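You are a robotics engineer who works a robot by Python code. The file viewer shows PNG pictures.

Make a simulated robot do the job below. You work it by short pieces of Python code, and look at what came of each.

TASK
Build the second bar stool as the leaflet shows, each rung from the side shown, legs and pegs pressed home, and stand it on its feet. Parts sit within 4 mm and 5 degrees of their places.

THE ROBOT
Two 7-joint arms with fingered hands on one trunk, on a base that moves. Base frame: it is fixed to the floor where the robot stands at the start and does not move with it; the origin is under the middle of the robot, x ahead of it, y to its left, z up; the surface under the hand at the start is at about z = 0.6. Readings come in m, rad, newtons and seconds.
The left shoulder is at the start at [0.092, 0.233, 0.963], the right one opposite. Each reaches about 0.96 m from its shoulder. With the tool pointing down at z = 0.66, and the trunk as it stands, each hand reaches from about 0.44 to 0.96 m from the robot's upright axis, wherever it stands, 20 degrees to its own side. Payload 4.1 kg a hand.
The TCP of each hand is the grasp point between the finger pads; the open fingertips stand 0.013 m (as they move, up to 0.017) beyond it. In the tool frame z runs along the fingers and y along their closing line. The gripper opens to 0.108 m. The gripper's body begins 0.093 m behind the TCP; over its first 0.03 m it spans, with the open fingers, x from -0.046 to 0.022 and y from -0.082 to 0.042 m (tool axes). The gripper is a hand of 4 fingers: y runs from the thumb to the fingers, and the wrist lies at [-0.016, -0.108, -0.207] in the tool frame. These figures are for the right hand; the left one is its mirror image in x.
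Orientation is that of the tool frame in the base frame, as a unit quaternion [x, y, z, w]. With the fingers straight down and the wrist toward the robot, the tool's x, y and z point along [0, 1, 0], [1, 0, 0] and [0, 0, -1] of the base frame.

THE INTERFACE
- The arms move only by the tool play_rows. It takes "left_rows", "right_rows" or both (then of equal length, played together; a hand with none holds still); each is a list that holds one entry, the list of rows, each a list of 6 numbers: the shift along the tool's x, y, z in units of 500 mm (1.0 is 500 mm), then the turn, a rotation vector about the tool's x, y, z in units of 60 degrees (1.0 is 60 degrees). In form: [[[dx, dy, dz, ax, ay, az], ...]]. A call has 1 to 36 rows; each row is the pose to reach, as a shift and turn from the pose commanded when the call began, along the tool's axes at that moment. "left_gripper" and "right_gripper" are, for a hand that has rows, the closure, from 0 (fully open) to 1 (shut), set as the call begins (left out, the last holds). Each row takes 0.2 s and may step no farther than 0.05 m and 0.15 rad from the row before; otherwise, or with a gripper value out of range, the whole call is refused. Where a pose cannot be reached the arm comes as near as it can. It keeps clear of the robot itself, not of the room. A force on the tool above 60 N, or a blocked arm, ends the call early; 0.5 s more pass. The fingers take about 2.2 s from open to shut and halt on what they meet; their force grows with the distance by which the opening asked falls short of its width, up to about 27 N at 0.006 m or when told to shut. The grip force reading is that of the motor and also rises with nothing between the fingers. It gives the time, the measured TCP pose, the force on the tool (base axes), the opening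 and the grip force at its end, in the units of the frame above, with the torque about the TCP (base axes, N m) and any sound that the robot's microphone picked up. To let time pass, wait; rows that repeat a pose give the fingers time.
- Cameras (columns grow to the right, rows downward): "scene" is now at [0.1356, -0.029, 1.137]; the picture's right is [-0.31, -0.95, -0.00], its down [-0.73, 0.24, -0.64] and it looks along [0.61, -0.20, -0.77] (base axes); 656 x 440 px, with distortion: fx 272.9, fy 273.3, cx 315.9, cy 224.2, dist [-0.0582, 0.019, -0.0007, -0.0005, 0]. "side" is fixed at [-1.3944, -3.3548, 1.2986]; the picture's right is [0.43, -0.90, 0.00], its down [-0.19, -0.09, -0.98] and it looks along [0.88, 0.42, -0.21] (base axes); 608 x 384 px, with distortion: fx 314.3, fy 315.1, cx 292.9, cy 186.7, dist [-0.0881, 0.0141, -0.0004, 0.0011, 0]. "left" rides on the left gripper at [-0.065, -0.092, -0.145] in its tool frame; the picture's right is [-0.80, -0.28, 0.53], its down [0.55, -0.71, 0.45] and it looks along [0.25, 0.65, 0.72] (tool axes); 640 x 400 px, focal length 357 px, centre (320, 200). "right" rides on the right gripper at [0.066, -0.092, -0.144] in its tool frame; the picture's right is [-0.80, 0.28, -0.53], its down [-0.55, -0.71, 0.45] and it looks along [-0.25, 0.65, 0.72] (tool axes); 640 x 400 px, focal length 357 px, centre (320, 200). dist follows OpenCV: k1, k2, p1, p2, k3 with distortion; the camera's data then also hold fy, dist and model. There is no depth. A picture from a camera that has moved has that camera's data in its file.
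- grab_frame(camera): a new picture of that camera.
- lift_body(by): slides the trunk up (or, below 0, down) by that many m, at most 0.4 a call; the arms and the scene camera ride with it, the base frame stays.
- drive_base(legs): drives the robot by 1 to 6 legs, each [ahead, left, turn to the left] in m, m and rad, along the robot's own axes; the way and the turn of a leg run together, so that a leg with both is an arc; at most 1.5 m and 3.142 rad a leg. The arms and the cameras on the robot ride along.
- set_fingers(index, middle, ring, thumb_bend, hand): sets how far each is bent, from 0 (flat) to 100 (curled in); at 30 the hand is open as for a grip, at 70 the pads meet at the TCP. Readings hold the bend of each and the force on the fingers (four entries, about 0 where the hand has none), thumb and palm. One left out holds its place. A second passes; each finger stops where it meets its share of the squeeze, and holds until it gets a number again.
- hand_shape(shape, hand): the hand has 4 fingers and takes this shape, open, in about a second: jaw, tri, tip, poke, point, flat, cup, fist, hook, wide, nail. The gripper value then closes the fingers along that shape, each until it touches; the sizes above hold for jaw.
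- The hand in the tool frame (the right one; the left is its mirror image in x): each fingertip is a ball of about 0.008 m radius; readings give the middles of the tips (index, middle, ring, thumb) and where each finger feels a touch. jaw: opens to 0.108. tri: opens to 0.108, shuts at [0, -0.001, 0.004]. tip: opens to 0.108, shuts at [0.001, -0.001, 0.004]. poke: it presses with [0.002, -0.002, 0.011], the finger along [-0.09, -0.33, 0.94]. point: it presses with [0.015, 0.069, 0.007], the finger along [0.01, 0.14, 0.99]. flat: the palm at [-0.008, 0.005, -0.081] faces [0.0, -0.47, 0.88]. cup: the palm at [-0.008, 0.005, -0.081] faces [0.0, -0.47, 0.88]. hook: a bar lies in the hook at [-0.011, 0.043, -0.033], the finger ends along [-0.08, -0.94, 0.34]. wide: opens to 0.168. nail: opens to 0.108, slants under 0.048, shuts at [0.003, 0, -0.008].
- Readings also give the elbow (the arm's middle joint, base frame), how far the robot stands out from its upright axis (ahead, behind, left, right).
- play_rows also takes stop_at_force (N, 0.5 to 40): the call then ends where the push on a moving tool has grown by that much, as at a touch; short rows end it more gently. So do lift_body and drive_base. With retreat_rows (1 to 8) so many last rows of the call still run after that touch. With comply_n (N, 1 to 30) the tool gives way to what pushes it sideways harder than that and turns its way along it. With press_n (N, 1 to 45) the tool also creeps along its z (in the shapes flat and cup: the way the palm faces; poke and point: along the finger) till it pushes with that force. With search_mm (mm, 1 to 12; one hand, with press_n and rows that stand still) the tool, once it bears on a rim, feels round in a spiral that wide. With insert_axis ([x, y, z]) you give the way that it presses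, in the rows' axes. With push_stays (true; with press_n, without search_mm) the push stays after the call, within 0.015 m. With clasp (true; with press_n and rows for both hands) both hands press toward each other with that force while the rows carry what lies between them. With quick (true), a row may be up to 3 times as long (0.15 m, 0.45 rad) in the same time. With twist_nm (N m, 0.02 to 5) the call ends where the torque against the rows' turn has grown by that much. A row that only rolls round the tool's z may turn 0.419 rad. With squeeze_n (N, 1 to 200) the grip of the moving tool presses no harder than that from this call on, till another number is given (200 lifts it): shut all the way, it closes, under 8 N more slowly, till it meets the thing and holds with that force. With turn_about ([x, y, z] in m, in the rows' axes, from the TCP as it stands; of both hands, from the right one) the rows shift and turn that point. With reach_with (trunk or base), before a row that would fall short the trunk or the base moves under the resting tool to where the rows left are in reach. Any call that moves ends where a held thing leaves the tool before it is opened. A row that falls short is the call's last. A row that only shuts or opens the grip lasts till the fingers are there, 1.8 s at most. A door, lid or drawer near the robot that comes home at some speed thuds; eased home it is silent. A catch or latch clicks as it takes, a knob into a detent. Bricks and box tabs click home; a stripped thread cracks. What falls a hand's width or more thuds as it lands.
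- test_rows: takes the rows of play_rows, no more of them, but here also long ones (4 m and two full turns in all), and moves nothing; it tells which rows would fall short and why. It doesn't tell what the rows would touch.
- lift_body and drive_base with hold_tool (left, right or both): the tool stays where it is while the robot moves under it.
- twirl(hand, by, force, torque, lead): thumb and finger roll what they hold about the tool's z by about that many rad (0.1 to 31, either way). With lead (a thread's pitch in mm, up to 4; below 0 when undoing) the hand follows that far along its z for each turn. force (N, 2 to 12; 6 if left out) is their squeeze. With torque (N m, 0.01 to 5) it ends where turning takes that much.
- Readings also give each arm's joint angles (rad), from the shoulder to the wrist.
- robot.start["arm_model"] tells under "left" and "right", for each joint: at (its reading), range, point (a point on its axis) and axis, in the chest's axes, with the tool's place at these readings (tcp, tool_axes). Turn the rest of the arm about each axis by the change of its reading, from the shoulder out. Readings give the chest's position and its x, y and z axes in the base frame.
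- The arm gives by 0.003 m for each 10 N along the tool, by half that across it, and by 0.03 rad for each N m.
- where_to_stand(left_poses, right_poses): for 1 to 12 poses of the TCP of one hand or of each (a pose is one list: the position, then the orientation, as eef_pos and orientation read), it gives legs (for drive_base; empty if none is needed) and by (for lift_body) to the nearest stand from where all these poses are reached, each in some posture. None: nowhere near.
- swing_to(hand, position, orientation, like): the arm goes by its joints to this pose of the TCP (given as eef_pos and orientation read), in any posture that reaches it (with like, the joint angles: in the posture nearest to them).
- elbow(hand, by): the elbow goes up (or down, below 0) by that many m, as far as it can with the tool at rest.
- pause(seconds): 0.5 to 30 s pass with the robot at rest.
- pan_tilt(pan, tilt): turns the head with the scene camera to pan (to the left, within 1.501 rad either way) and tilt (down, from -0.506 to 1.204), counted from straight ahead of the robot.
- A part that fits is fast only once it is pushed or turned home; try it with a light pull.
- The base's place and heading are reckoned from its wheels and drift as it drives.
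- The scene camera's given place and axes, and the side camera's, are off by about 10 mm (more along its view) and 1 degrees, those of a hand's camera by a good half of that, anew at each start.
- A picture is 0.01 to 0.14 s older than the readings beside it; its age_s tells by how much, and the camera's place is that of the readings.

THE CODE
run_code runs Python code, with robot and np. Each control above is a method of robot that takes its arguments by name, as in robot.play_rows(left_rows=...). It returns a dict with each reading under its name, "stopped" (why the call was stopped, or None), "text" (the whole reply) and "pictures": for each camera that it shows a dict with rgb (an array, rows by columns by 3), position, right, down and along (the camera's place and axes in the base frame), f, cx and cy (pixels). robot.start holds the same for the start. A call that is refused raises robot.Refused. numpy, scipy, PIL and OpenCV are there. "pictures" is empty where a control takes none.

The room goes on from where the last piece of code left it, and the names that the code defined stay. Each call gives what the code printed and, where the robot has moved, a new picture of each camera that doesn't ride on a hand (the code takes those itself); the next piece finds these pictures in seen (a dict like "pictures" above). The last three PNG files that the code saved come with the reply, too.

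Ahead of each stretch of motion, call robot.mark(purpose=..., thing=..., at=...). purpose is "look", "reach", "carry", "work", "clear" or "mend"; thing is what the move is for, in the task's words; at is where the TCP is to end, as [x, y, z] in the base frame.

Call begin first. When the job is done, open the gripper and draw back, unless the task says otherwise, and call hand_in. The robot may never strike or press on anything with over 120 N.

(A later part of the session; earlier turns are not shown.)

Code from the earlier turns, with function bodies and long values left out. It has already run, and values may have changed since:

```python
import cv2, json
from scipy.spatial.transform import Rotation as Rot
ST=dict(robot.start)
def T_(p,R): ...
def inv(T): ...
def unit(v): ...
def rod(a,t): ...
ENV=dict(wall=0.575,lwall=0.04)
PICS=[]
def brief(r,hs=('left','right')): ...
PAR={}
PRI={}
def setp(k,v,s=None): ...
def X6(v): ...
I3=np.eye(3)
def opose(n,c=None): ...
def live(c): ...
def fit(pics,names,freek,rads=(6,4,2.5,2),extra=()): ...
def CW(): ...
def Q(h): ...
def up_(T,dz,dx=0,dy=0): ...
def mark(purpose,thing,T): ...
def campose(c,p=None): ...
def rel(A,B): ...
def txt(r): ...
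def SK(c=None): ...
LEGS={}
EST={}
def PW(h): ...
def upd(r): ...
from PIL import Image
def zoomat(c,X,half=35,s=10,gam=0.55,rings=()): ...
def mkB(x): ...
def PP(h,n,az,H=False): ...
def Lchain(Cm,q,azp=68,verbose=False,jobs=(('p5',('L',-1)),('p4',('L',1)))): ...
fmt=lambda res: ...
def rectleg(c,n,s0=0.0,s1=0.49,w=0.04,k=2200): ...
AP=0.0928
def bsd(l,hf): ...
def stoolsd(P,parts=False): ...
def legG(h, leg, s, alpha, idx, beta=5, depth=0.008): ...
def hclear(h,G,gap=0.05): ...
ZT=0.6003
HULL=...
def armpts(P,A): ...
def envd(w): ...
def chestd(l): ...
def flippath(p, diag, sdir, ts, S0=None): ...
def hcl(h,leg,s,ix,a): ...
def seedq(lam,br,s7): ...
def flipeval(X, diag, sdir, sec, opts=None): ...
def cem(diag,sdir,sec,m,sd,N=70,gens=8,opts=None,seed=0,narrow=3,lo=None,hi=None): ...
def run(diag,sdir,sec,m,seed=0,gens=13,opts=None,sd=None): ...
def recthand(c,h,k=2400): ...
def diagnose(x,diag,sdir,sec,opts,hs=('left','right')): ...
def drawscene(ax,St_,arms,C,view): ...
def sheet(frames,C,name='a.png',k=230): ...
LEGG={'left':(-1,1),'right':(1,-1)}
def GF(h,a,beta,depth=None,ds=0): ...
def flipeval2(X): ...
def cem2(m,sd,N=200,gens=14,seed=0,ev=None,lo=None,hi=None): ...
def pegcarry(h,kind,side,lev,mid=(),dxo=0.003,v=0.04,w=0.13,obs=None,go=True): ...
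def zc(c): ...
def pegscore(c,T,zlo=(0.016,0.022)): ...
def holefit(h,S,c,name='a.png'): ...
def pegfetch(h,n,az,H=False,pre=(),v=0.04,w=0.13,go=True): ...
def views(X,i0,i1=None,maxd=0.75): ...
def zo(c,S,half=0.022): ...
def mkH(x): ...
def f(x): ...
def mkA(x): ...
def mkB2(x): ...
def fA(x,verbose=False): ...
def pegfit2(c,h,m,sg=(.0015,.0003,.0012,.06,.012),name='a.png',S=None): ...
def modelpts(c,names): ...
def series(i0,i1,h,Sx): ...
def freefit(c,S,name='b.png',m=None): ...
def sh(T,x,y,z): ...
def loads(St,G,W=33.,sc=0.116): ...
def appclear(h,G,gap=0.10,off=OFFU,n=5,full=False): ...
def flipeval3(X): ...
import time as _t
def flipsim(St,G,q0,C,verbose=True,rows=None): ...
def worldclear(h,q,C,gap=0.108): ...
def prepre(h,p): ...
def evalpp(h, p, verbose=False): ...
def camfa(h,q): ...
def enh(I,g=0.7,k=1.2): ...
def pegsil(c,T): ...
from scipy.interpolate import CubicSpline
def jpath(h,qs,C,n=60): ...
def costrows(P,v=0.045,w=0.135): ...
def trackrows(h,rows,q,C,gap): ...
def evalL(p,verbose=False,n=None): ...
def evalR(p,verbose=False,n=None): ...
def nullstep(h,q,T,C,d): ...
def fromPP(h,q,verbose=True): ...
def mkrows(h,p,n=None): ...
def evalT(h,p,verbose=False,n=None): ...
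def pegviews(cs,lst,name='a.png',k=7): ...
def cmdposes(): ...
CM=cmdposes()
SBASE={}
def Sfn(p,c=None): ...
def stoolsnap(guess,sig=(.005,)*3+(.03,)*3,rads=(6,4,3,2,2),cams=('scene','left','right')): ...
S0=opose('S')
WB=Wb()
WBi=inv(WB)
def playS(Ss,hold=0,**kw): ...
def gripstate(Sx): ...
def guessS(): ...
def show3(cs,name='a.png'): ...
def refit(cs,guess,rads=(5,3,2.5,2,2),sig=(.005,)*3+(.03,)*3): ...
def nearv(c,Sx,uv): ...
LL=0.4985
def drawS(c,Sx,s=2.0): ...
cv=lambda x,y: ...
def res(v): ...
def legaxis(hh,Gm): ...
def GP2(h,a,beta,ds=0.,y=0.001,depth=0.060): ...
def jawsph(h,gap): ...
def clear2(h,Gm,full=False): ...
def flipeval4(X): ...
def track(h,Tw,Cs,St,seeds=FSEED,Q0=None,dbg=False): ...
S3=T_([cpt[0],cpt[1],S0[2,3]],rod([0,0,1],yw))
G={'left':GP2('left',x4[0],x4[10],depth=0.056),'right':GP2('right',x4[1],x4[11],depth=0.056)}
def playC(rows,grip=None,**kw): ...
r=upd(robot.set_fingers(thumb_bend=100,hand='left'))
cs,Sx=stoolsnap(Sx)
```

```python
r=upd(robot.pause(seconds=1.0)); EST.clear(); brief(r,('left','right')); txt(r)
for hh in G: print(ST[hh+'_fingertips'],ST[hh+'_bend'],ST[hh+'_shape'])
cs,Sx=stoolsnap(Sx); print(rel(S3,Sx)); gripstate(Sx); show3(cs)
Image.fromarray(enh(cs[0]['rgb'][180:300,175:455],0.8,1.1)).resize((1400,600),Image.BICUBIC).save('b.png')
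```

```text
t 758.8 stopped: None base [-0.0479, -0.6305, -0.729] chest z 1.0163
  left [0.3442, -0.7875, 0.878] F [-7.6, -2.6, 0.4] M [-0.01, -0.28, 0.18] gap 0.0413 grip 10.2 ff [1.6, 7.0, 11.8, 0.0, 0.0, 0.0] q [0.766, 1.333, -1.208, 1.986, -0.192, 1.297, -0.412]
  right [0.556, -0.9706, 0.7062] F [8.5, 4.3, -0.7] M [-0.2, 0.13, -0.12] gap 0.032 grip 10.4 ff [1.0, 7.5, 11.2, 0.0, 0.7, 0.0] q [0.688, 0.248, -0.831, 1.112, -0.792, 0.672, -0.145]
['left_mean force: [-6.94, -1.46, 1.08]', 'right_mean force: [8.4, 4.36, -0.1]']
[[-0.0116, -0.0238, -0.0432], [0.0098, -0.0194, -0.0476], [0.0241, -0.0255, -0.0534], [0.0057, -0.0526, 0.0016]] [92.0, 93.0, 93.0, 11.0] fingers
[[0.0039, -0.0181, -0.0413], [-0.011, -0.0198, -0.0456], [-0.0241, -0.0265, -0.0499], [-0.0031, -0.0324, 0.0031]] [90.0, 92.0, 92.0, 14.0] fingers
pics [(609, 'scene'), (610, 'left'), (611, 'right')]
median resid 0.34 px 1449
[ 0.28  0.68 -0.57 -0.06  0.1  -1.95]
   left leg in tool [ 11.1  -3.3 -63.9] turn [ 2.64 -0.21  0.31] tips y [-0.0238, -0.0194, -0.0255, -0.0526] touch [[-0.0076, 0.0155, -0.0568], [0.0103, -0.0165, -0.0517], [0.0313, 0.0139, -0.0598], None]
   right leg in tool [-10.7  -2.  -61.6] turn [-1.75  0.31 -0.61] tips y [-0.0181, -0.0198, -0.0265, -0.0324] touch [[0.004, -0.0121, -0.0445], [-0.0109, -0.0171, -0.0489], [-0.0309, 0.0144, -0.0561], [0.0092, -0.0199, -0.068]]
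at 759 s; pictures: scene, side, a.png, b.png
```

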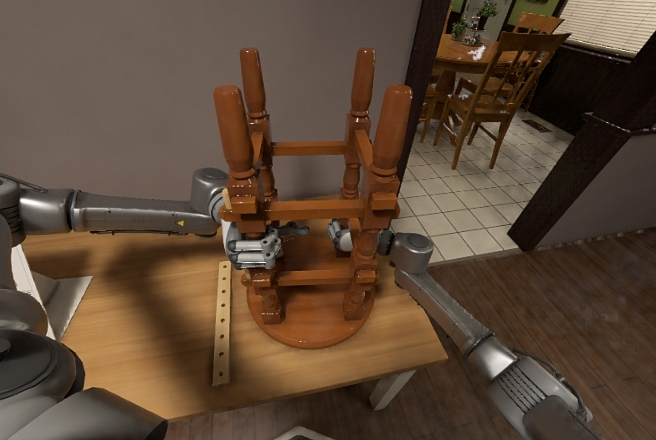

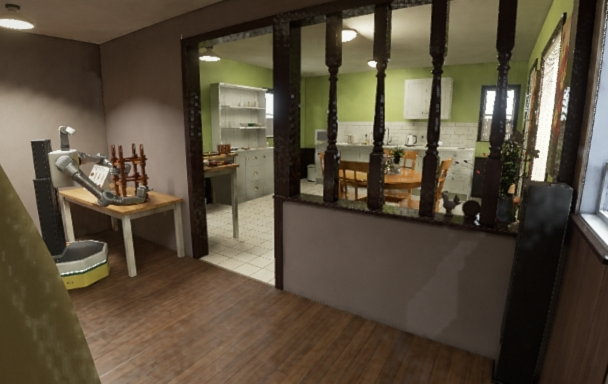

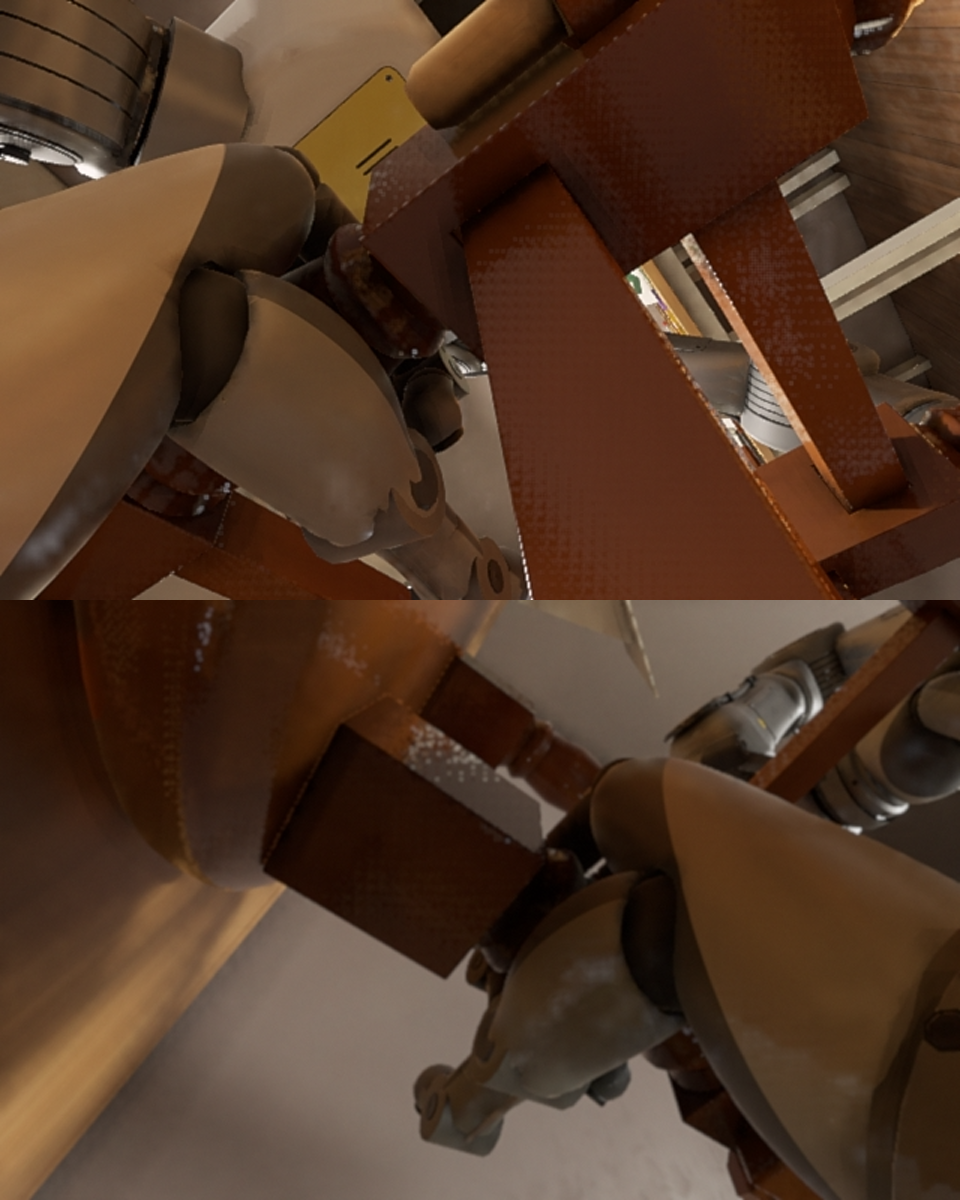

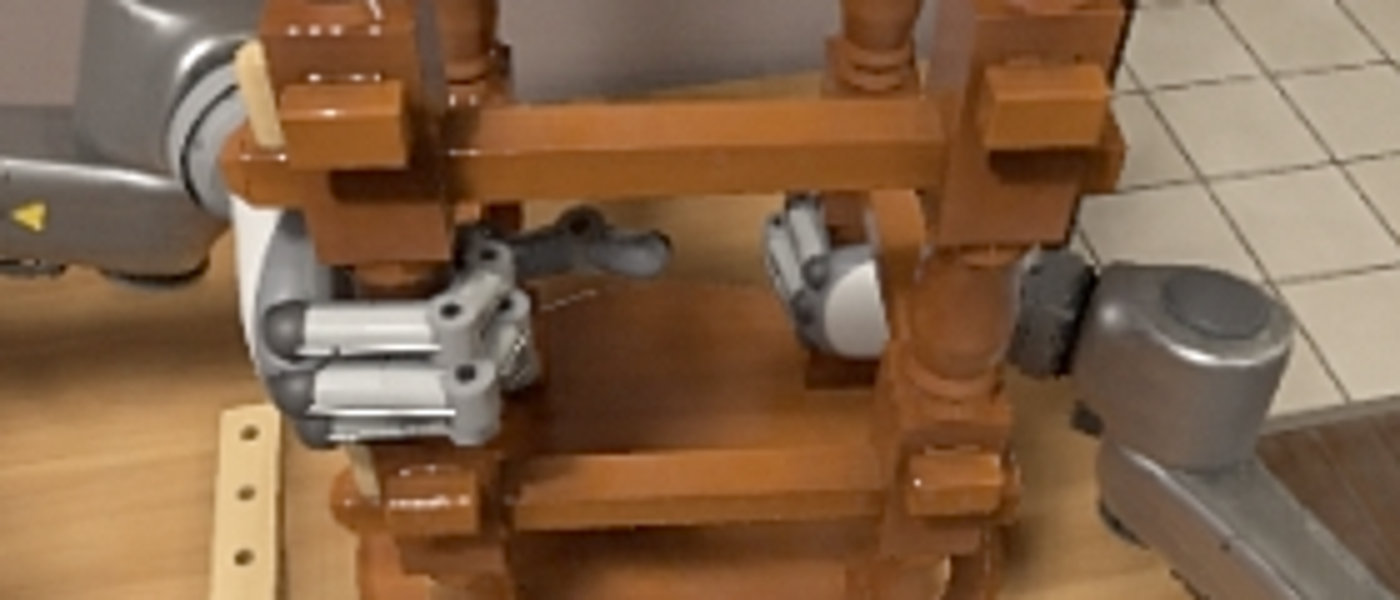

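```python
yw=np.arctan2(Sx[1,0],Sx[0,0]); cpt=(Sx@np.array([0,0,0.1,1]))[:3]; S4=T_([cpt[0],cpt[1],S0[2,3]],rod([0,0,1],yw)); S4i=inv(S4)
CM2=cmdposes(); print([rel(CM[hh],CM2[hh]) for hh in G]); CM=CM2
GC={hh:S4i@WB@CM[hh] for hh in G}; GM={hh:S4i@PW(hh) for hh in G}
mark('carry','stool',up_(PW('left'),0.022))
r=playS([up_(S4,z) for z in(0.003,0.007,0.011,0.015,0.019,0.022)],hold=2)
for hh in G: print(ST[hh+'_fingertips'],ST[hh+'_bend'])
def scoreS(cs,Sx):
    k=SK(); SBASE[k]=Sx.copy(); setp(k,np.zeros(6),(.005,)*3+(.03,)*3)
    import io,contextlib
    f=io.StringIO()
    with contextlib.redirect_stdout(f): refit(cs,Sx,rads=(6,4,2.5,2))
    w=f.getvalue().split(); return int(w[-1])/ (0.15+float(w[2])),opose('S'),f.getvalue().strip()
def findS(cs,g,cands):
    best=None
    for d in cands:
        s,Sx,t=scoreS(cs,g@T_([0,0,.172],I3)@X6(np.array(d,float))@T_([0,0,-.172],I3))
        if best is None or s>best[0]: best=(s,Sx,t)
        if s>2600: break
    print('  best',round(best[0]),best[2]); return refit(cs,best[1],rads=(2.5,2,2))
cs,Sx=stoolsnap(up_(guessS(),-0.006)); Sx=findS(cs,guessS(),[[0,0,dz,0,0,a] for a in(-0.03,0,-0.06) for dz in(-0.006,-0.012,0)])
print(rel(S4,Sx)); gripstate(Sx); hw=HULL@Sx[:3,:3].T+Sx[:3,3]; print('lowest',hw[:,2].min()-ZT)
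Image.fromarray(np.vstack([drawS(c,Sx,1.5) for c in cs[1:]])).save('a.png'); Image.fromarray(drawS(cs[0],Sx,2.6)[60:960,400:1200]).save('b.png')
```

```text
left hand would fall short: row 1 (row 1: the arm is stretched; short by 0.058 m and 0.0 rad; the last pose is in reach with the trunk moved by 0.15 m; with reach_with the robot looks for a place from which the rows are in reach)
right hand would fall short: row 1 (row 1: joint 3 at its end (1 is at the shoulder); short by 0.6 m and 0.0 rad; no clear posture reaches the last pose from here; with reach_with the robot looks for a place from which the rows are in reach)
left fingertips at the last pose, as now bent (base frame): [[0.394, -0.765, 1.666], [0.394, -0.758, 1.688], [0.402, -0.758, 1.703], [0.39, -0.818, 1.684]]
right fingertips at the last pose, as now bent (base frame): [[0.479, -0
left [1.     1.     0.9997] measured vs commanded [-0.23  1.64  2.79  0.53 -0.06  0.33]
right [1.0001 1.     0.9994] measured vs commanded [ 0.7   1.59  2.46  0.04  0.48 -0.42]
[array([ 0.57, -0.76,  0.26, -0.01, -0.  , -0.01]), array([-0.28,  0.05, -0.57,  0.  , -0.01, -0.01])]
t 760.6 stopped: None base [-0.0479, -0.6305, -0.729] chest z 1.0174
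  left [0.3475, -0.7863, 0.8973] F [-2.7, -1.0, -10.0] M [-0.67, 0.26, -0.02] gap 0.0523 grip 8.2 ff [0.0, 5.6, 4.7, 0.0, 0.0, 5.9] q [0.775, 1.349, -1.182, 2.002, -0.161, 1.311, -0.4]
  right [0.5543, -0.9741, 0.7247] F [-0.5, 0.5, -16.6] M [-0.47, -1.01, -0.08] gap 0.0328 grip 14.6 ff [0.0, 5.4, 16.7, 0.0, 6.8, 0.0] q [0.688, 0.271, -0.82, 1.168, -0.803, 0.654, -0.133]
['left_mean force: [-2.24, -1.36, -9.38]', 'right_mean force: [-0.52, 0.84, -15.28]', 'heard: pop']
   left measured - commanded (world mm) [ 0.3  0.1 -2.9] [0.17 0.95 0.19]
   right measured - commanded (world mm) [ 1.  -1.6 -4.3] [ 0.3  -1.29 -1.02]
[[-0.0131, -0.0245, -0.0495], [0.0098, -0.0194, -0.0521], [0.0247, -0.0279, -0.0575], [0.0079, -0.0666, -0.001]] [94.0, 95.0, 95.0, 12.0]
[[0.0039, -0.0181, -0.0413], [-0.011, -0.019, -0.0492], [-0.0238, -0.0268, -0.0518], [-0.0031, -0.0324, 0.0031]] [90.0, 93.0, 93.0, 14.0]
pics [(612, 'scene'), (613, 'left'), (614, 'right')]
median resid 0.69 px 920
  best 1731 median resid 0.47 px 1073
median resid 0.38 px 1210
[ 0.33  0.92  2.95 -0.03 -0.29 -3.6 ]
   left leg in tool [ -4.3  -3.2 -67.9] turn [ 3.33  1.52 -0.34] tips y [-0.0245, -0.0194, -0.0279, -0.0666] touch [None, [0.0084, -0.0158, -0.0566], [0.0328, 0.0125, -0.0615], None]
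   right leg in tool [  1.5  -1.9 -65.6] turn [-3.31 -1.27 -0.62] tips y [-0.0181, -0.019, -0.0268, -0.0324] touch [None, [-0.0125, -0.0159, -0.052], [-0.0352, 0.0192, -0.07], [0.0093, -0.0191, -0.0734]]
lowest 0.0017387020771868489
at 761 s; pictures: scene, side, a.png, b.png
```

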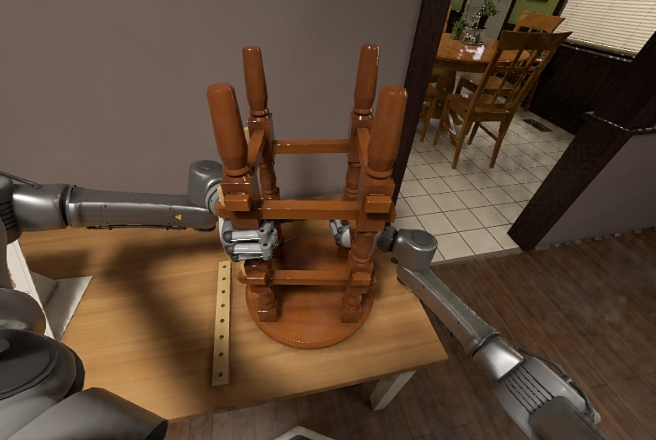

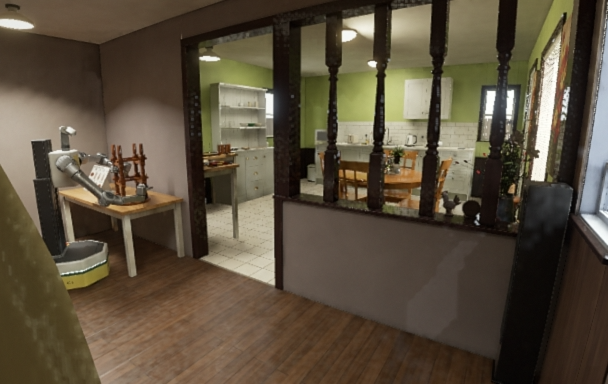

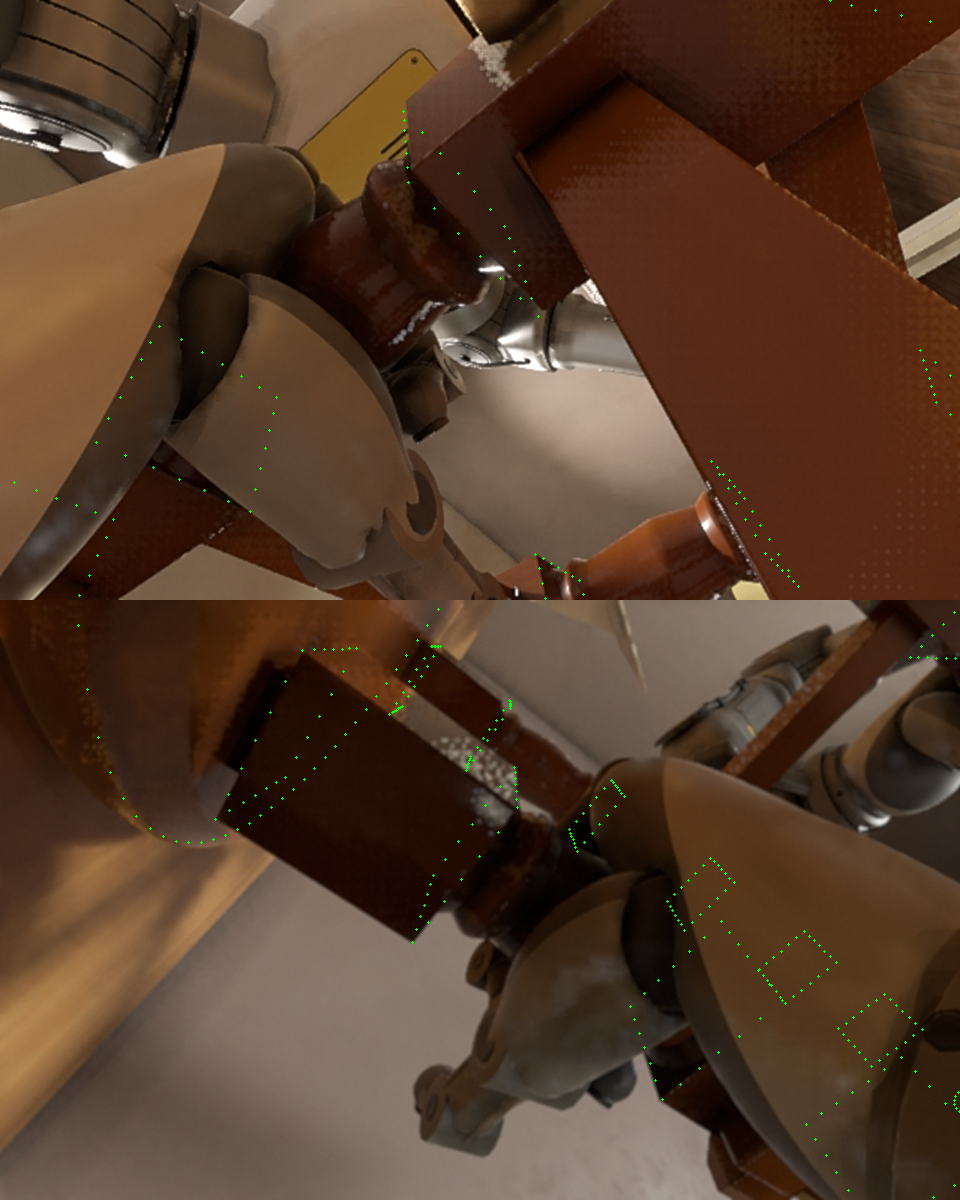

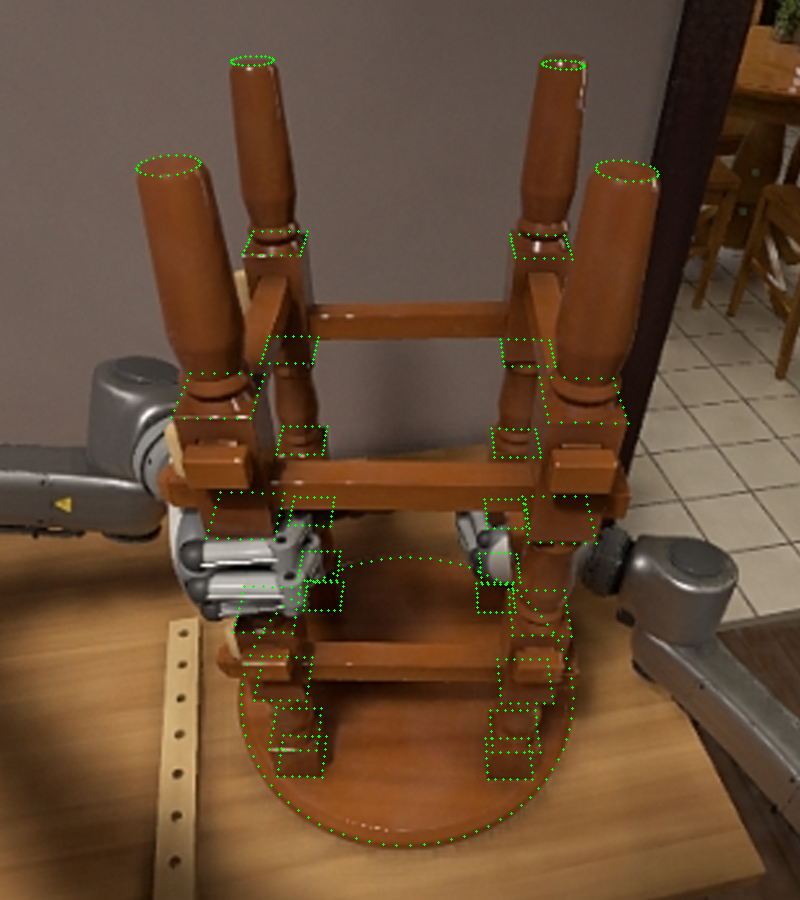

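```python
LN=list(LEGS); print(LEGS)
LEG0={n:(PAR[n].copy(),PRI[n]) for n in LN}; RN=[n for n in live(cs[0]) if n[0] in 'LH' and n not in LN and n!='LF']; print(RN)
def legfit(cs,g=None,init=None):
    k=SK()
    if g is not None: SBASE[k]=g.copy(); setp(k,np.zeros(6),(.003,.003,.003,.01,.01,.02))
    for n in LN:
        v=LEG0[n][0].copy(); v[2]+=0 if init is None else init.get(n,0); setp(n,v,[.0003,.0003,.004,.006,.006,.006])
    sd=fit(cs,['T','S','SP']+LN,[k]+LN,(4,3,2,2)); out={n:(PAR[n]-LEG0[n][0]) for n in LN}
    for n in LN: print('  ',n,'dz %.1f ± %.1f'%(out[n][2]*1000,sd[n][2]*1000),'tilt',np.degrees(out[n][3:5]).round(1))
    return out
def legreset():
    for n in LN: PAR[n]=LEG0[n][0].copy(); PRI[n]=LEG0[n][1]
o=legfit(cs,Sx,{'L+1-1':0.004}); Sy=opose('S'); print(rel(S4,Sy)); hw=HULL@Sy[:3,:3].T+Sy[:3,3]; print('seat face above table: min %.1f max %.1f'%((hw[0:32:2,2].min()-ZT)*1e3,(hw[0:32:2,2].max()-ZT)*1e3)); legreset()
ims=[]
for i in(590,593,599,614):
    c=PICS[i]; Sc_=opose('S',c); X=(Sc_@np.array([AP,-AP,0.005,1]))[:3]; ims.append(enh(zoomat(c,X,110,3,0.5),0.5,1.3))
Image.fromarray(np.vstack([np.hstack(ims[:2]),np.hstack(ims[2:])])).save('a.png')
Image.fromarray(np.hstack([cv2.resize(enh(PICS[i]['rgb'][265:355,235:385],0.6,1.2),None,fx=5,fy=5,interpolation=cv2.INTER_CUBIC) for i in(609,612)])).save('b.png')
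```

```text
{'L+1+1': (1, 1), 'L+1-1': (1, -1), 'L-1+1': (-1, 1), 'L-1-1': (-1, -1)}
['L+0', 'H+0', 'H-0', 'L-0', 'L+1', 'H-1', 'H+1', 'L-1']
median resid 0.29 px 661
   L+1+1 dz -0.5 ± 1.8 tilt [-0.2  0.5]
   L+1-1 dz 4.5 ± 1.7 tilt [0.1 0.1]
   L-1+1 dz 0.3 ± 1.7 tilt [-0.  -0.2]
   L-1-1 dz -0.3 ± 1.7 tilt [ 0.1 -0.4]
[-0.19  1.29  2.93  0.01 -0.43 -3.43]
seat face above table: min 1.3 max 3.8
at 761 s; pictures: a.png, b.png
```

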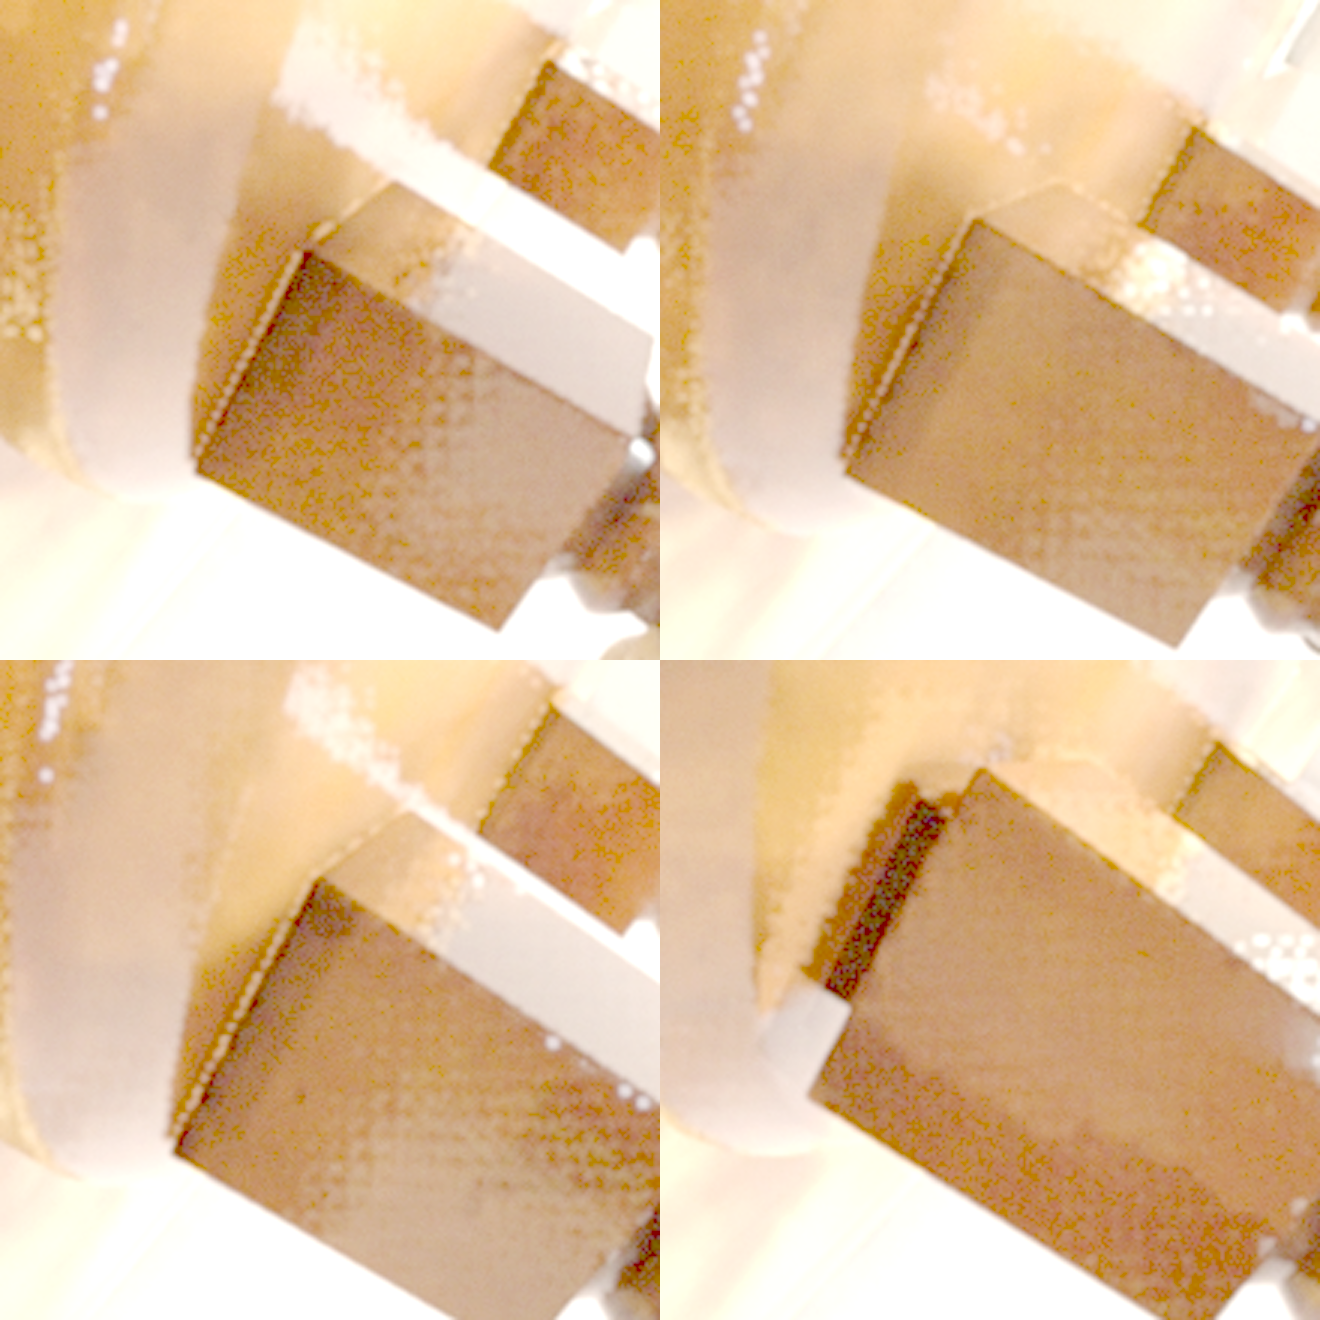

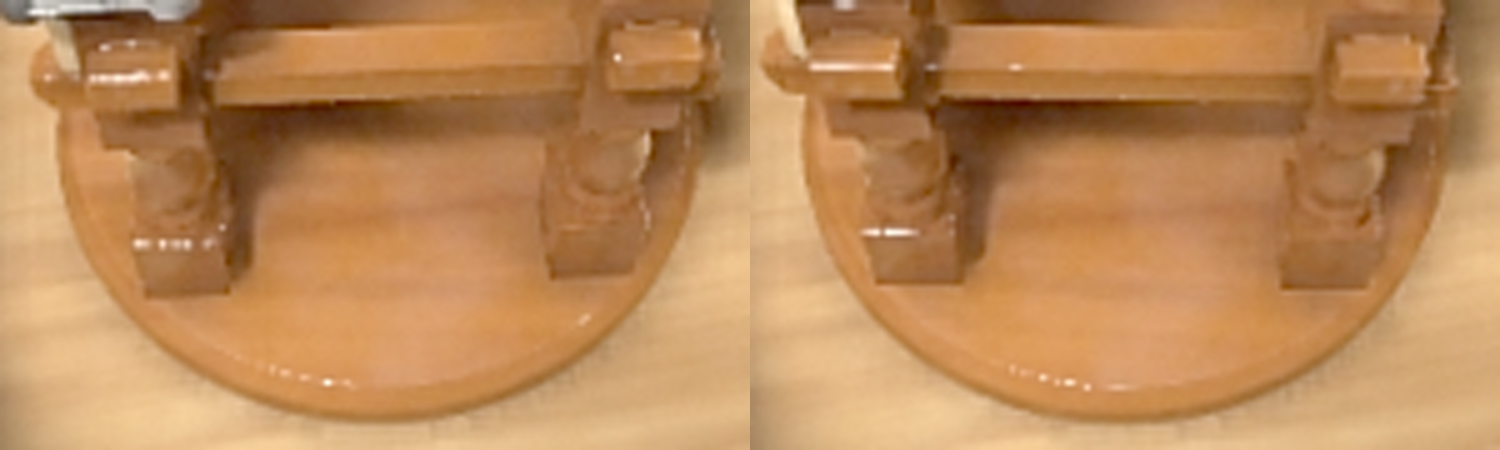

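```python
def wshift(T,d): T=T.copy(); T[:3,3]+=WBi[:3,:3]@np.array(d,float); return T
zs=np.array([0.003,0.006,0.009,0.012,0.015,0.018,0.021,0.0235,0.026,0.028,0.030])
rows={'left':[wshift(CM['left'],[0,0,-z*27/30]) for z in zs],'right':[wshift(CM['right'],[0,0,-z]) for z in zs]}
for hh in rows: rows[hh]+=[rows[hh][-1]]*2
mark('mend','leg: press it home again',WB@rows['right'][-1])
r=playC(rows,stop_at_force=36)
for hh in G: print(ST[hh+'_fingertips'],ST[hh+'_bend'])
g=T_(np.r_[Sy[:2,3],S0[2,3]],rod([0,0,1],np.arctan2(Sy[1,0],Sy[0,0])))
cs,Sx=stoolsnap(g); print(rel(g,Sx)); gripstate(Sx); o=legfit(cs,Sx); legreset()
c=cs[2]; X=(Sx@np.array([AP,-AP,0.02,1]))[:3]; Image.fromarray(enh(zoomat(c,X,150,3,0.5),0.55,1.2)).save('a.png')
```

```text
t 763.4 stopped: None base [-0.0479, -0.6304, -0.729] chest z 1.0172
  left [0.3462, -0.7875, 0.8742] F [-1.8, -2.4, 7.3] M [0.53, -0.53, -0.05] gap 0.054 grip 11.1 ff [0.0, 4.9, 10.7, 0.0, 2.0, 5.7] q [0.766, 1.323, -1.203, 1.969, -0.206, 1.309, -0.393]
  right [0.556, -0.9721, 0.7013] F [1.9, -0.5, 8.2] M [-0.33, 0.7, 0.05] gap 0.0324 grip 9.9 ff [0.1, 4.8, 8.3, 0.0, 6.2, 0.0] q [0.695, 0.251, -0.838, 1.096, -0.789, 0.682, -0.14]
['left_mean force: [-1.72, -1.48, 7.06]', 'right_mean force: [2.65, -0.91, 8.93]', 'heard: snap']
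[[-0.0131, -0.0245, -0.0495], [0.0099, -0.0183, -0.0536], [0.0279, -0.0282, -0.0672], [0.0086, -0.069, -0.0014]] [94.0, 95.0, 99.0, 14.0]
[[0.0039, -0.0181, -0.0413], [-0.0124, -0.0184, -0.0516], [-0.0239, -0.0261, -0.0547], [-0.0031, -0.0324, 0.0031]] [90.0, 94.0, 94.0, 14.0]
pics [(615, 'scene'), (616, 'left'), (617, 'right')]
median resid 0.28 px 1369
[ 0.74  0.33 -0.33  0.01  0.07 -0.13]
   left leg in tool [ 13.4  -5.  -72.1] turn [ 3.21 -0.71  0.06] tips y [-0.0245, -0.0183, -0.0282, -0.069] touch [None, [0.0106, -0.0154, -0.0576], [0.0309, 0.0122, -0.0664], [-0.0086, -0.023, -0.0765]]
   right leg in tool [-14.1  -1.4 -67.7] turn [-3.83  0.72 -0.28] tips y [-0.0181, -0.0184, -0.0261, -0.0324] touch [None, [-0.0132, -0.0149, -0.0529], [-0.0313, 0.0133, -0.0607], [0.0088, -0.0192, -0.0744]]
median resid 0.31 px 915
   L+1+1 dz -0.2 ± 1.7 tilt [-0.2  0.3]
   L+1-1 dz -0.1 ± 1.7 tilt [ 0.1 -0.1]
   L-1+1 dz 0.3 ± 1.7 tilt [ 0.  -0.2]
   L-1-1 dz 0.3 ± 1.7 tilt [0.  0.1]
at 763 s; pictures: scene, side, a.png
```

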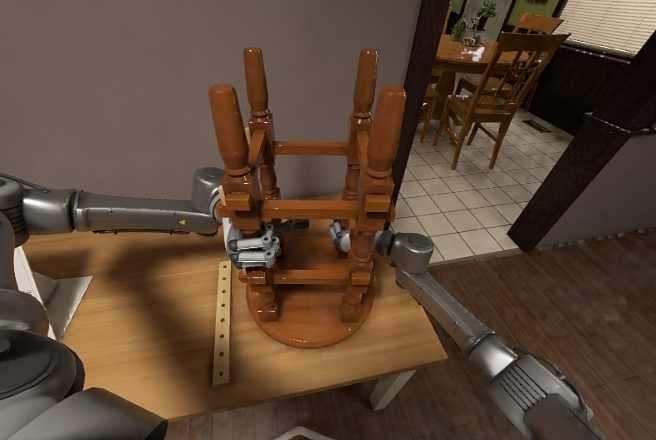

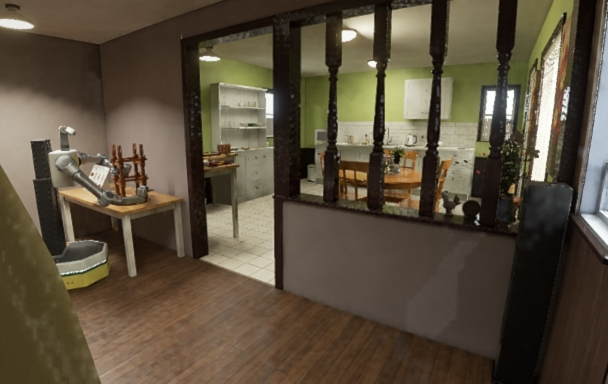

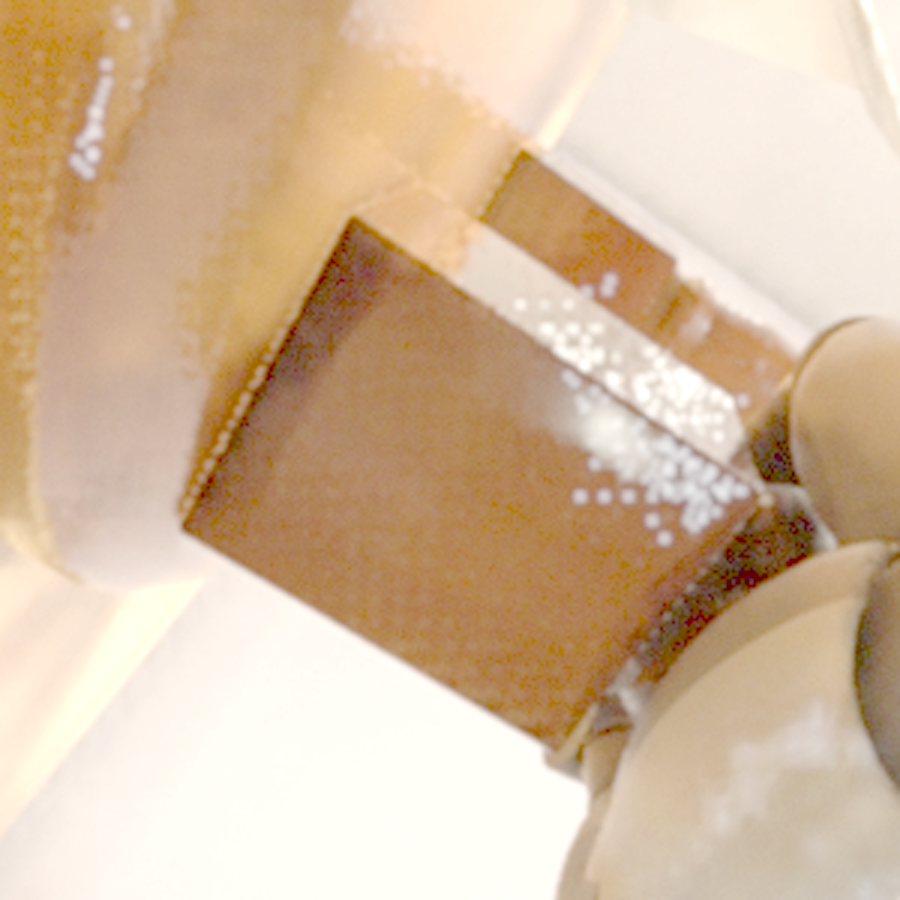

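```python
from scipy.interpolate import PchipInterpolator
yw=np.arctan2(Sx[1,0],Sx[0,0]); S5=T_(np.r_[Sx[:2,3],S0[2,3]],rod([0,0,1],yw)); S5i=inv(S5); print(S5.round(4),np.degrees(yw))
GM={hh:inv(Sx)@PW(hh) for hh in G}; QN={hh:Q(hh) for hh in G}; CF=CW()
for hh in G:
    u=GM[hh][:3,:3]@unit(np.array([0,np.sin(np.radians(27.5)),np.cos(np.radians(27.5))])); leg=LEGG[hh]; print(hh,'alpha',(np.degrees(np.arctan2(u[1],u[0])-np.arctan2(-leg[1],-leg[0]))+180)%360-180)
    c_,r_=jawsph(hh,0.03); D=stoolsd(c_@GM[hh][:3,:3].T+GM[hh][:3,3],True)-r_[:,None]; print('  hand body: seat %.3f blk %.3f rung %.3f peg %.3f'%(D[12:,0].min(),D[12:,1].min(),D[12:,3].min(),D[6:,4].min()))
# the seat's edge, seen from the side
ims=[]
for i in(581,590):
    c=PICS[i]; Sc_=opose('S',c); Tc=campose(c); cl=(inv(Sc_)@Tc[:,3])[:3]; a=np.arctan2(cl[1],cl[0])+np.arccos(0.165/np.hypot(*cl[:2])); e=np.array([np.cos(a),np.sin(a),0])
    P=np.array([e*r_+[0,0,z] for r_,z in [(0.165,z) for z in np.linspace(-0.0316,0,9)]+[(r_,z) for z in(0,-0.0316) for r_ in np.arange(0.145,0.165,0.004)]])@Sc_[:3,:3].T+Sc_[:3,3]
    X=P[4]; R=int(0.03*c['f']/np.linalg.norm(X-Tc[:3,3])); ims.append(np.array(Image.fromarray(enh(zoomat(c,X,R,8,0.5,[(P,(0,255,0))]),0.6,1.1)).resize((700,700),Image.BICUBIC)))
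Image.fromarray(np.hstack(ims)).save('a.png')
```

```text
[[ 0.9798  0.2002  0.      0.2175]
 [-0.2002  0.9798  0.     -1.166 ]
 [ 0.      0.      1.      0.6319]
 [ 0.      0.      0.      1.    ]] -11.547601462639532
left alpha -86.62689486691737
  hand body: seat 0.151 blk 0.017 rung 0.017 peg 0.027
right alpha -81.00797125019137
  hand body: seat 0.035 blk 0.018 rung 0.021 peg 0.083
at 763 s; pictures: a.png
```

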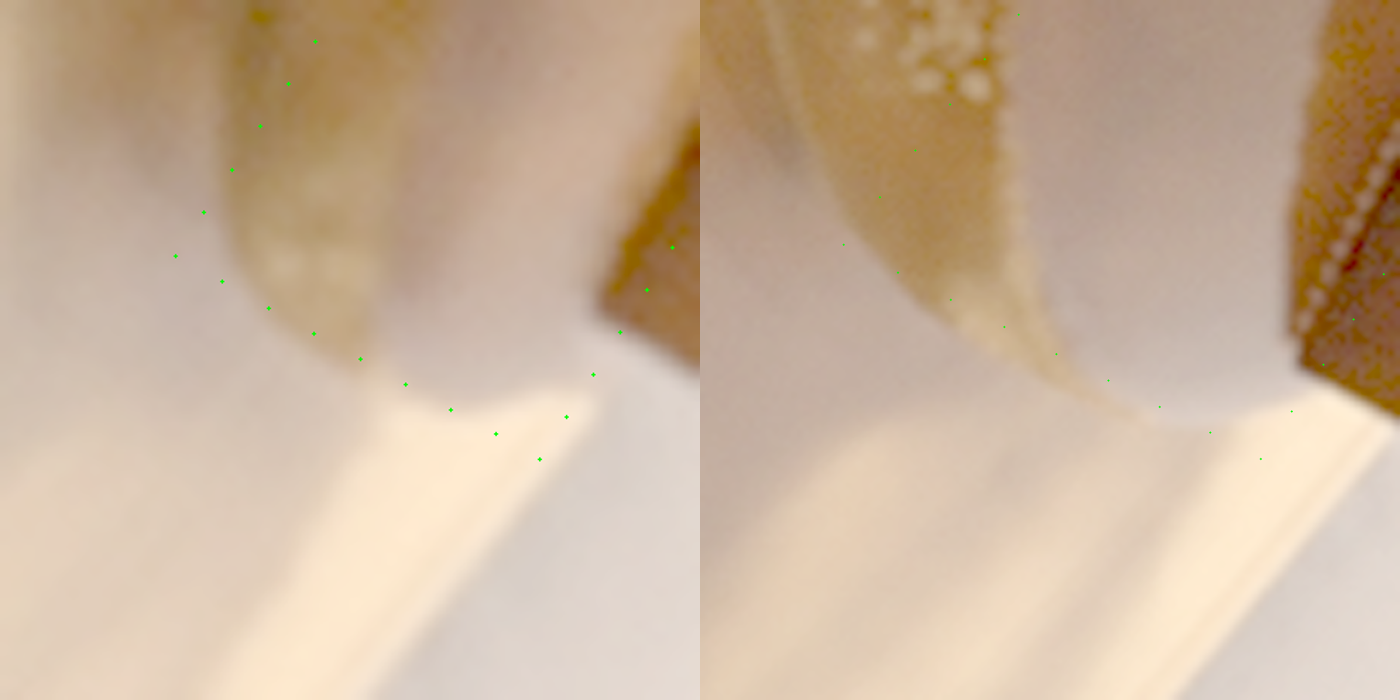

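```python
RF=0.006   # effective rounding of the rim
def rimpt(th):  # centre (s=0.172) relative to the rim's rounding centre: forward, height above the table
    a,b=0.165-RF,0.172+0.0316-RF; return -a*np.cos(th)+b*np.sin(th),RF+a*np.sin(th)+b*np.cos(th)
def tippath(p,deg,Sb):
    # p: dx0,dy0,psi0, psi_mid,psi_end, centre xy at 55,95,140,180 (8, relative to the start), height at 105, at 145
    th=np.radians(deg); t=deg/180.; c0=np.array([0,0,0.172]); R0=Sb[:3,:3]; n=R0@unit(np.array([1.,1,0])); fw=R0@unit(np.array([-1.,1,0]))
    ps=lambda t:np.radians(p[2]+p[4]*t+p[3]*4*t*(1-t)); fwd=lambda t:np.stack([np.cos(ps(t))*fw[0]-np.sin(ps(t))*fw[1],np.sin(ps(t))*fw[0]+np.cos(ps(t))*fw[1]],-1)
    cs=Sb[:2,3]+p[:2]; P0=cs+fwd(0.)*(0.165-RF); kd=np.array([0,7,14,21.]); kx=P0+fwd(kd/180)*(rimpt(np.radians(kd))[0]+RF*np.radians(kd))[:,None]
    xy=CubicSpline(np.r_[kd,55,95,140,180],np.vstack([kx,Sb[:2,3]+p[5:13].reshape(4,2)]),bc_type='natural')(deg)
    kz=np.r_[np.arange(0,66,5.),70]; z=PchipInterpolator(np.r_[kz,85,105,145,180],np.r_[rimpt(np.radians(kz))[1]+np.where(kz>66,0.004,0),0.5*(0.225+p[13])-0.008,p[13],p[14],LL-0.172+0.035])(deg)
    R=Rot.from_rotvec(np.c_[0*t,0*t,ps(t)]).as_matrix()@Rot.from_rotvec(-th[:,None]*n).as_matrix()@R0
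    T=np.zeros((len(deg),4,4)); T[:,:3,:3]=R; T[:,:3,3]=np.c_[xy,ZT+z]-R@c0; T[:,3,3]=1; return T
DEG=np.r_[0,10,20,32,44,56,68,80,95,110,125,140,155,168,180.]; OFF2=np.array([0,-0.04,-0.135]); rimb=np.array([-0.165*0.7071,0.165*0.7071,-0.0316,1])
def flipeval5(X):
    N=len(X); Cs=np.repeat(CF[None],N,0); St=np.array([tippath(x,DEG,S5) for x in X]); En=St[:,-1:].copy(); En[...,2,3]-=0.035; Sx=np.concatenate([St,En,En,En],1); out={}
    for h in G:
        Tw=Sx@GM[h]; Tw[:,-2]=Tw[:,-2]@T_(OFF2*0.55,I3); Tw[:,-1]=Tw[:,-1]@T_(OFF2*1.05,I3)
        r=list(track(h,Tw,Cs,Sx,Q0=np.repeat(QN[h][None],N,0))); r[0]=np.minimum(r[0],r[2][:,:,5].min(1)+0.15); out[h]=r
    hw=HULL@St[...,:3,:3].transpose(0,1,3,2)+St[...,None,:3,3]; Cl_=np.linalg.inv(Cs)[:,None]@St; hl=HULL@Cl_[...,:3,:3].transpose(0,1,3,2)+Cl_[...,None,:3,3]
    piv=(St@rimb)[:,:8]; ft=(St[:,-1,None]@np.array([[a*AP,b*AP,LL,1] for a in(-1,1) for b in(-1,1)])[None,:,:,None])[...,0]
    sh=np.array([CF@np.array([0.092,s_*0.233,0.02,1]) for s_ in(1,-1)])[:,:3]; Si=np.linalg.inv(St); dsh=stoolsd(sh@Si[...,:3,:3].transpose(0,1,3,2)+Si[...,None,:3,3]).min((1,2))-0.085
    T=np.c_[(ENV['wall']-hw[...,0]).min((1,2))*6,chestd(hl).min((1,2))*5,envd(hw[:,8:-1]).min((1,2))*9,np.minimum(piv[...,1]+1.43,piv[...,0]+0.024).min(1)*6,(-0.955-piv[...,1].max(1))*5,
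            np.minimum((ft[...,0]+0.024).min(1),(ft[...,1]+1.43).min(1))*6,(-0.955-ft[...,1].max(1))*5,dsh*7,(St[:,0,1,3]+1.43)*2.5]
    if N==1: print('stool',T.round(2))
    parts=np.c_[out['left'][0],out['right'][0],T.min(1)]; slide=np.linalg.norm(piv[:,3,:2]-piv[:,0,:2],axis=1)
    ln=np.linalg.norm(np.diff((St@np.array([0,0,.172,1]))[...,:3],axis=1),axis=2).sum(1)
    return np.minimum(parts,0.35).min(1)+0.2*np.minimum(parts,0.4).mean(1)-0.3*np.abs(np.sin(np.radians(X[:,2]*0+0)))-0.25*np.linalg.norm(X[:,:2],axis=1)-0.001*np.abs(X[:,2])-1.0*slide-0.1*ln-0.1*(X[:,13]+X[:,14]),parts,out,Sx
m5=np.array([0.0,-0.06,0,-30,50,-0.03,-0.05,0.0,-0.14,-0.02,-0.12,-0.04,-0.04,0.31,0.40]); sd5=np.array([.03,.04,6,10,12,.03,.03,.03,.03,.03,.03,.02,.02,.02,.01])
lo5=np.array([-.1,-.2,-30,-70,-40]+[-.3]*8+[0.25,0.385]); hi5=np.array([.15,.05,30,40,110]+[.25]*8+[0.4,0.45])
T=tippath(m5,DEG,S5); print(rel(S5,T[0]),[round(float((HULL@t[:3,:3].T+t[:3,3])[:,2].min()-ZT),4) for t in T])
FL5=[]; t0=_t.time()
for sd_ in(0,1):
    x,s=cem2(m5,sd5,N=150,gens=18,seed=sd_,ev=flipeval5,lo=lo5,hi=hi5); FL5.append((s,x)); print(round(s,3),flipeval5(x[None])[1],x.round(3),_t.time()-t0)
```

```text
[ 12.01 -58.79  -0.01   0.     0.     0.  ] [-0.0004, -0.0013, -0.0021, -0.0026, -0.0028, -0.0025, -0.0008, 0.048, 0.0926, 0.0721, 0.0583, 0.0521, 0.0393, 0.0356, 0.035]
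left [0.28 0.45 0.41 1.65 0.65] [17  5  8 10  4] [1.51]
right [0.39 0.46 0.9  1.24 0.38] [17 10  0  0 12] [1.83]
stool [[0.59 0.3  0.41 0.36 0.97 0.4  0.75 0.34 0.35]]
0.162 [[0.2788 0.374  0.3035]] [  0.011  -0.124  -1.745 -31.237  69.23    0.009  -0.008   0.025  -0.092  -0.024  -0.106  -0.023  -0.068   0.284   0.414] 27.18938183784485
left [0.28 0.52 0.44 1.59 0.65] [17  5  6 10  3] [1.73]
right [0.37 0.47 0.67 1.17 0.48] [17  9  0  0 13] [1.79]
stool [[0.62 0.28 0.34 0.39 0.85 0.39 0.78 0.35 0.4 ]]
0.163 [[0.2826 0.3686 0.2794]] [  0.046  -0.103  -4.228 -25.783  74.897   0.007  -0.005   0.014  -0.103  -0.041  -0.153   0.013  -0.072   0.311   0.404] 52.52769446372986
at 763 s; pictures: none, as the robot has not moved
```

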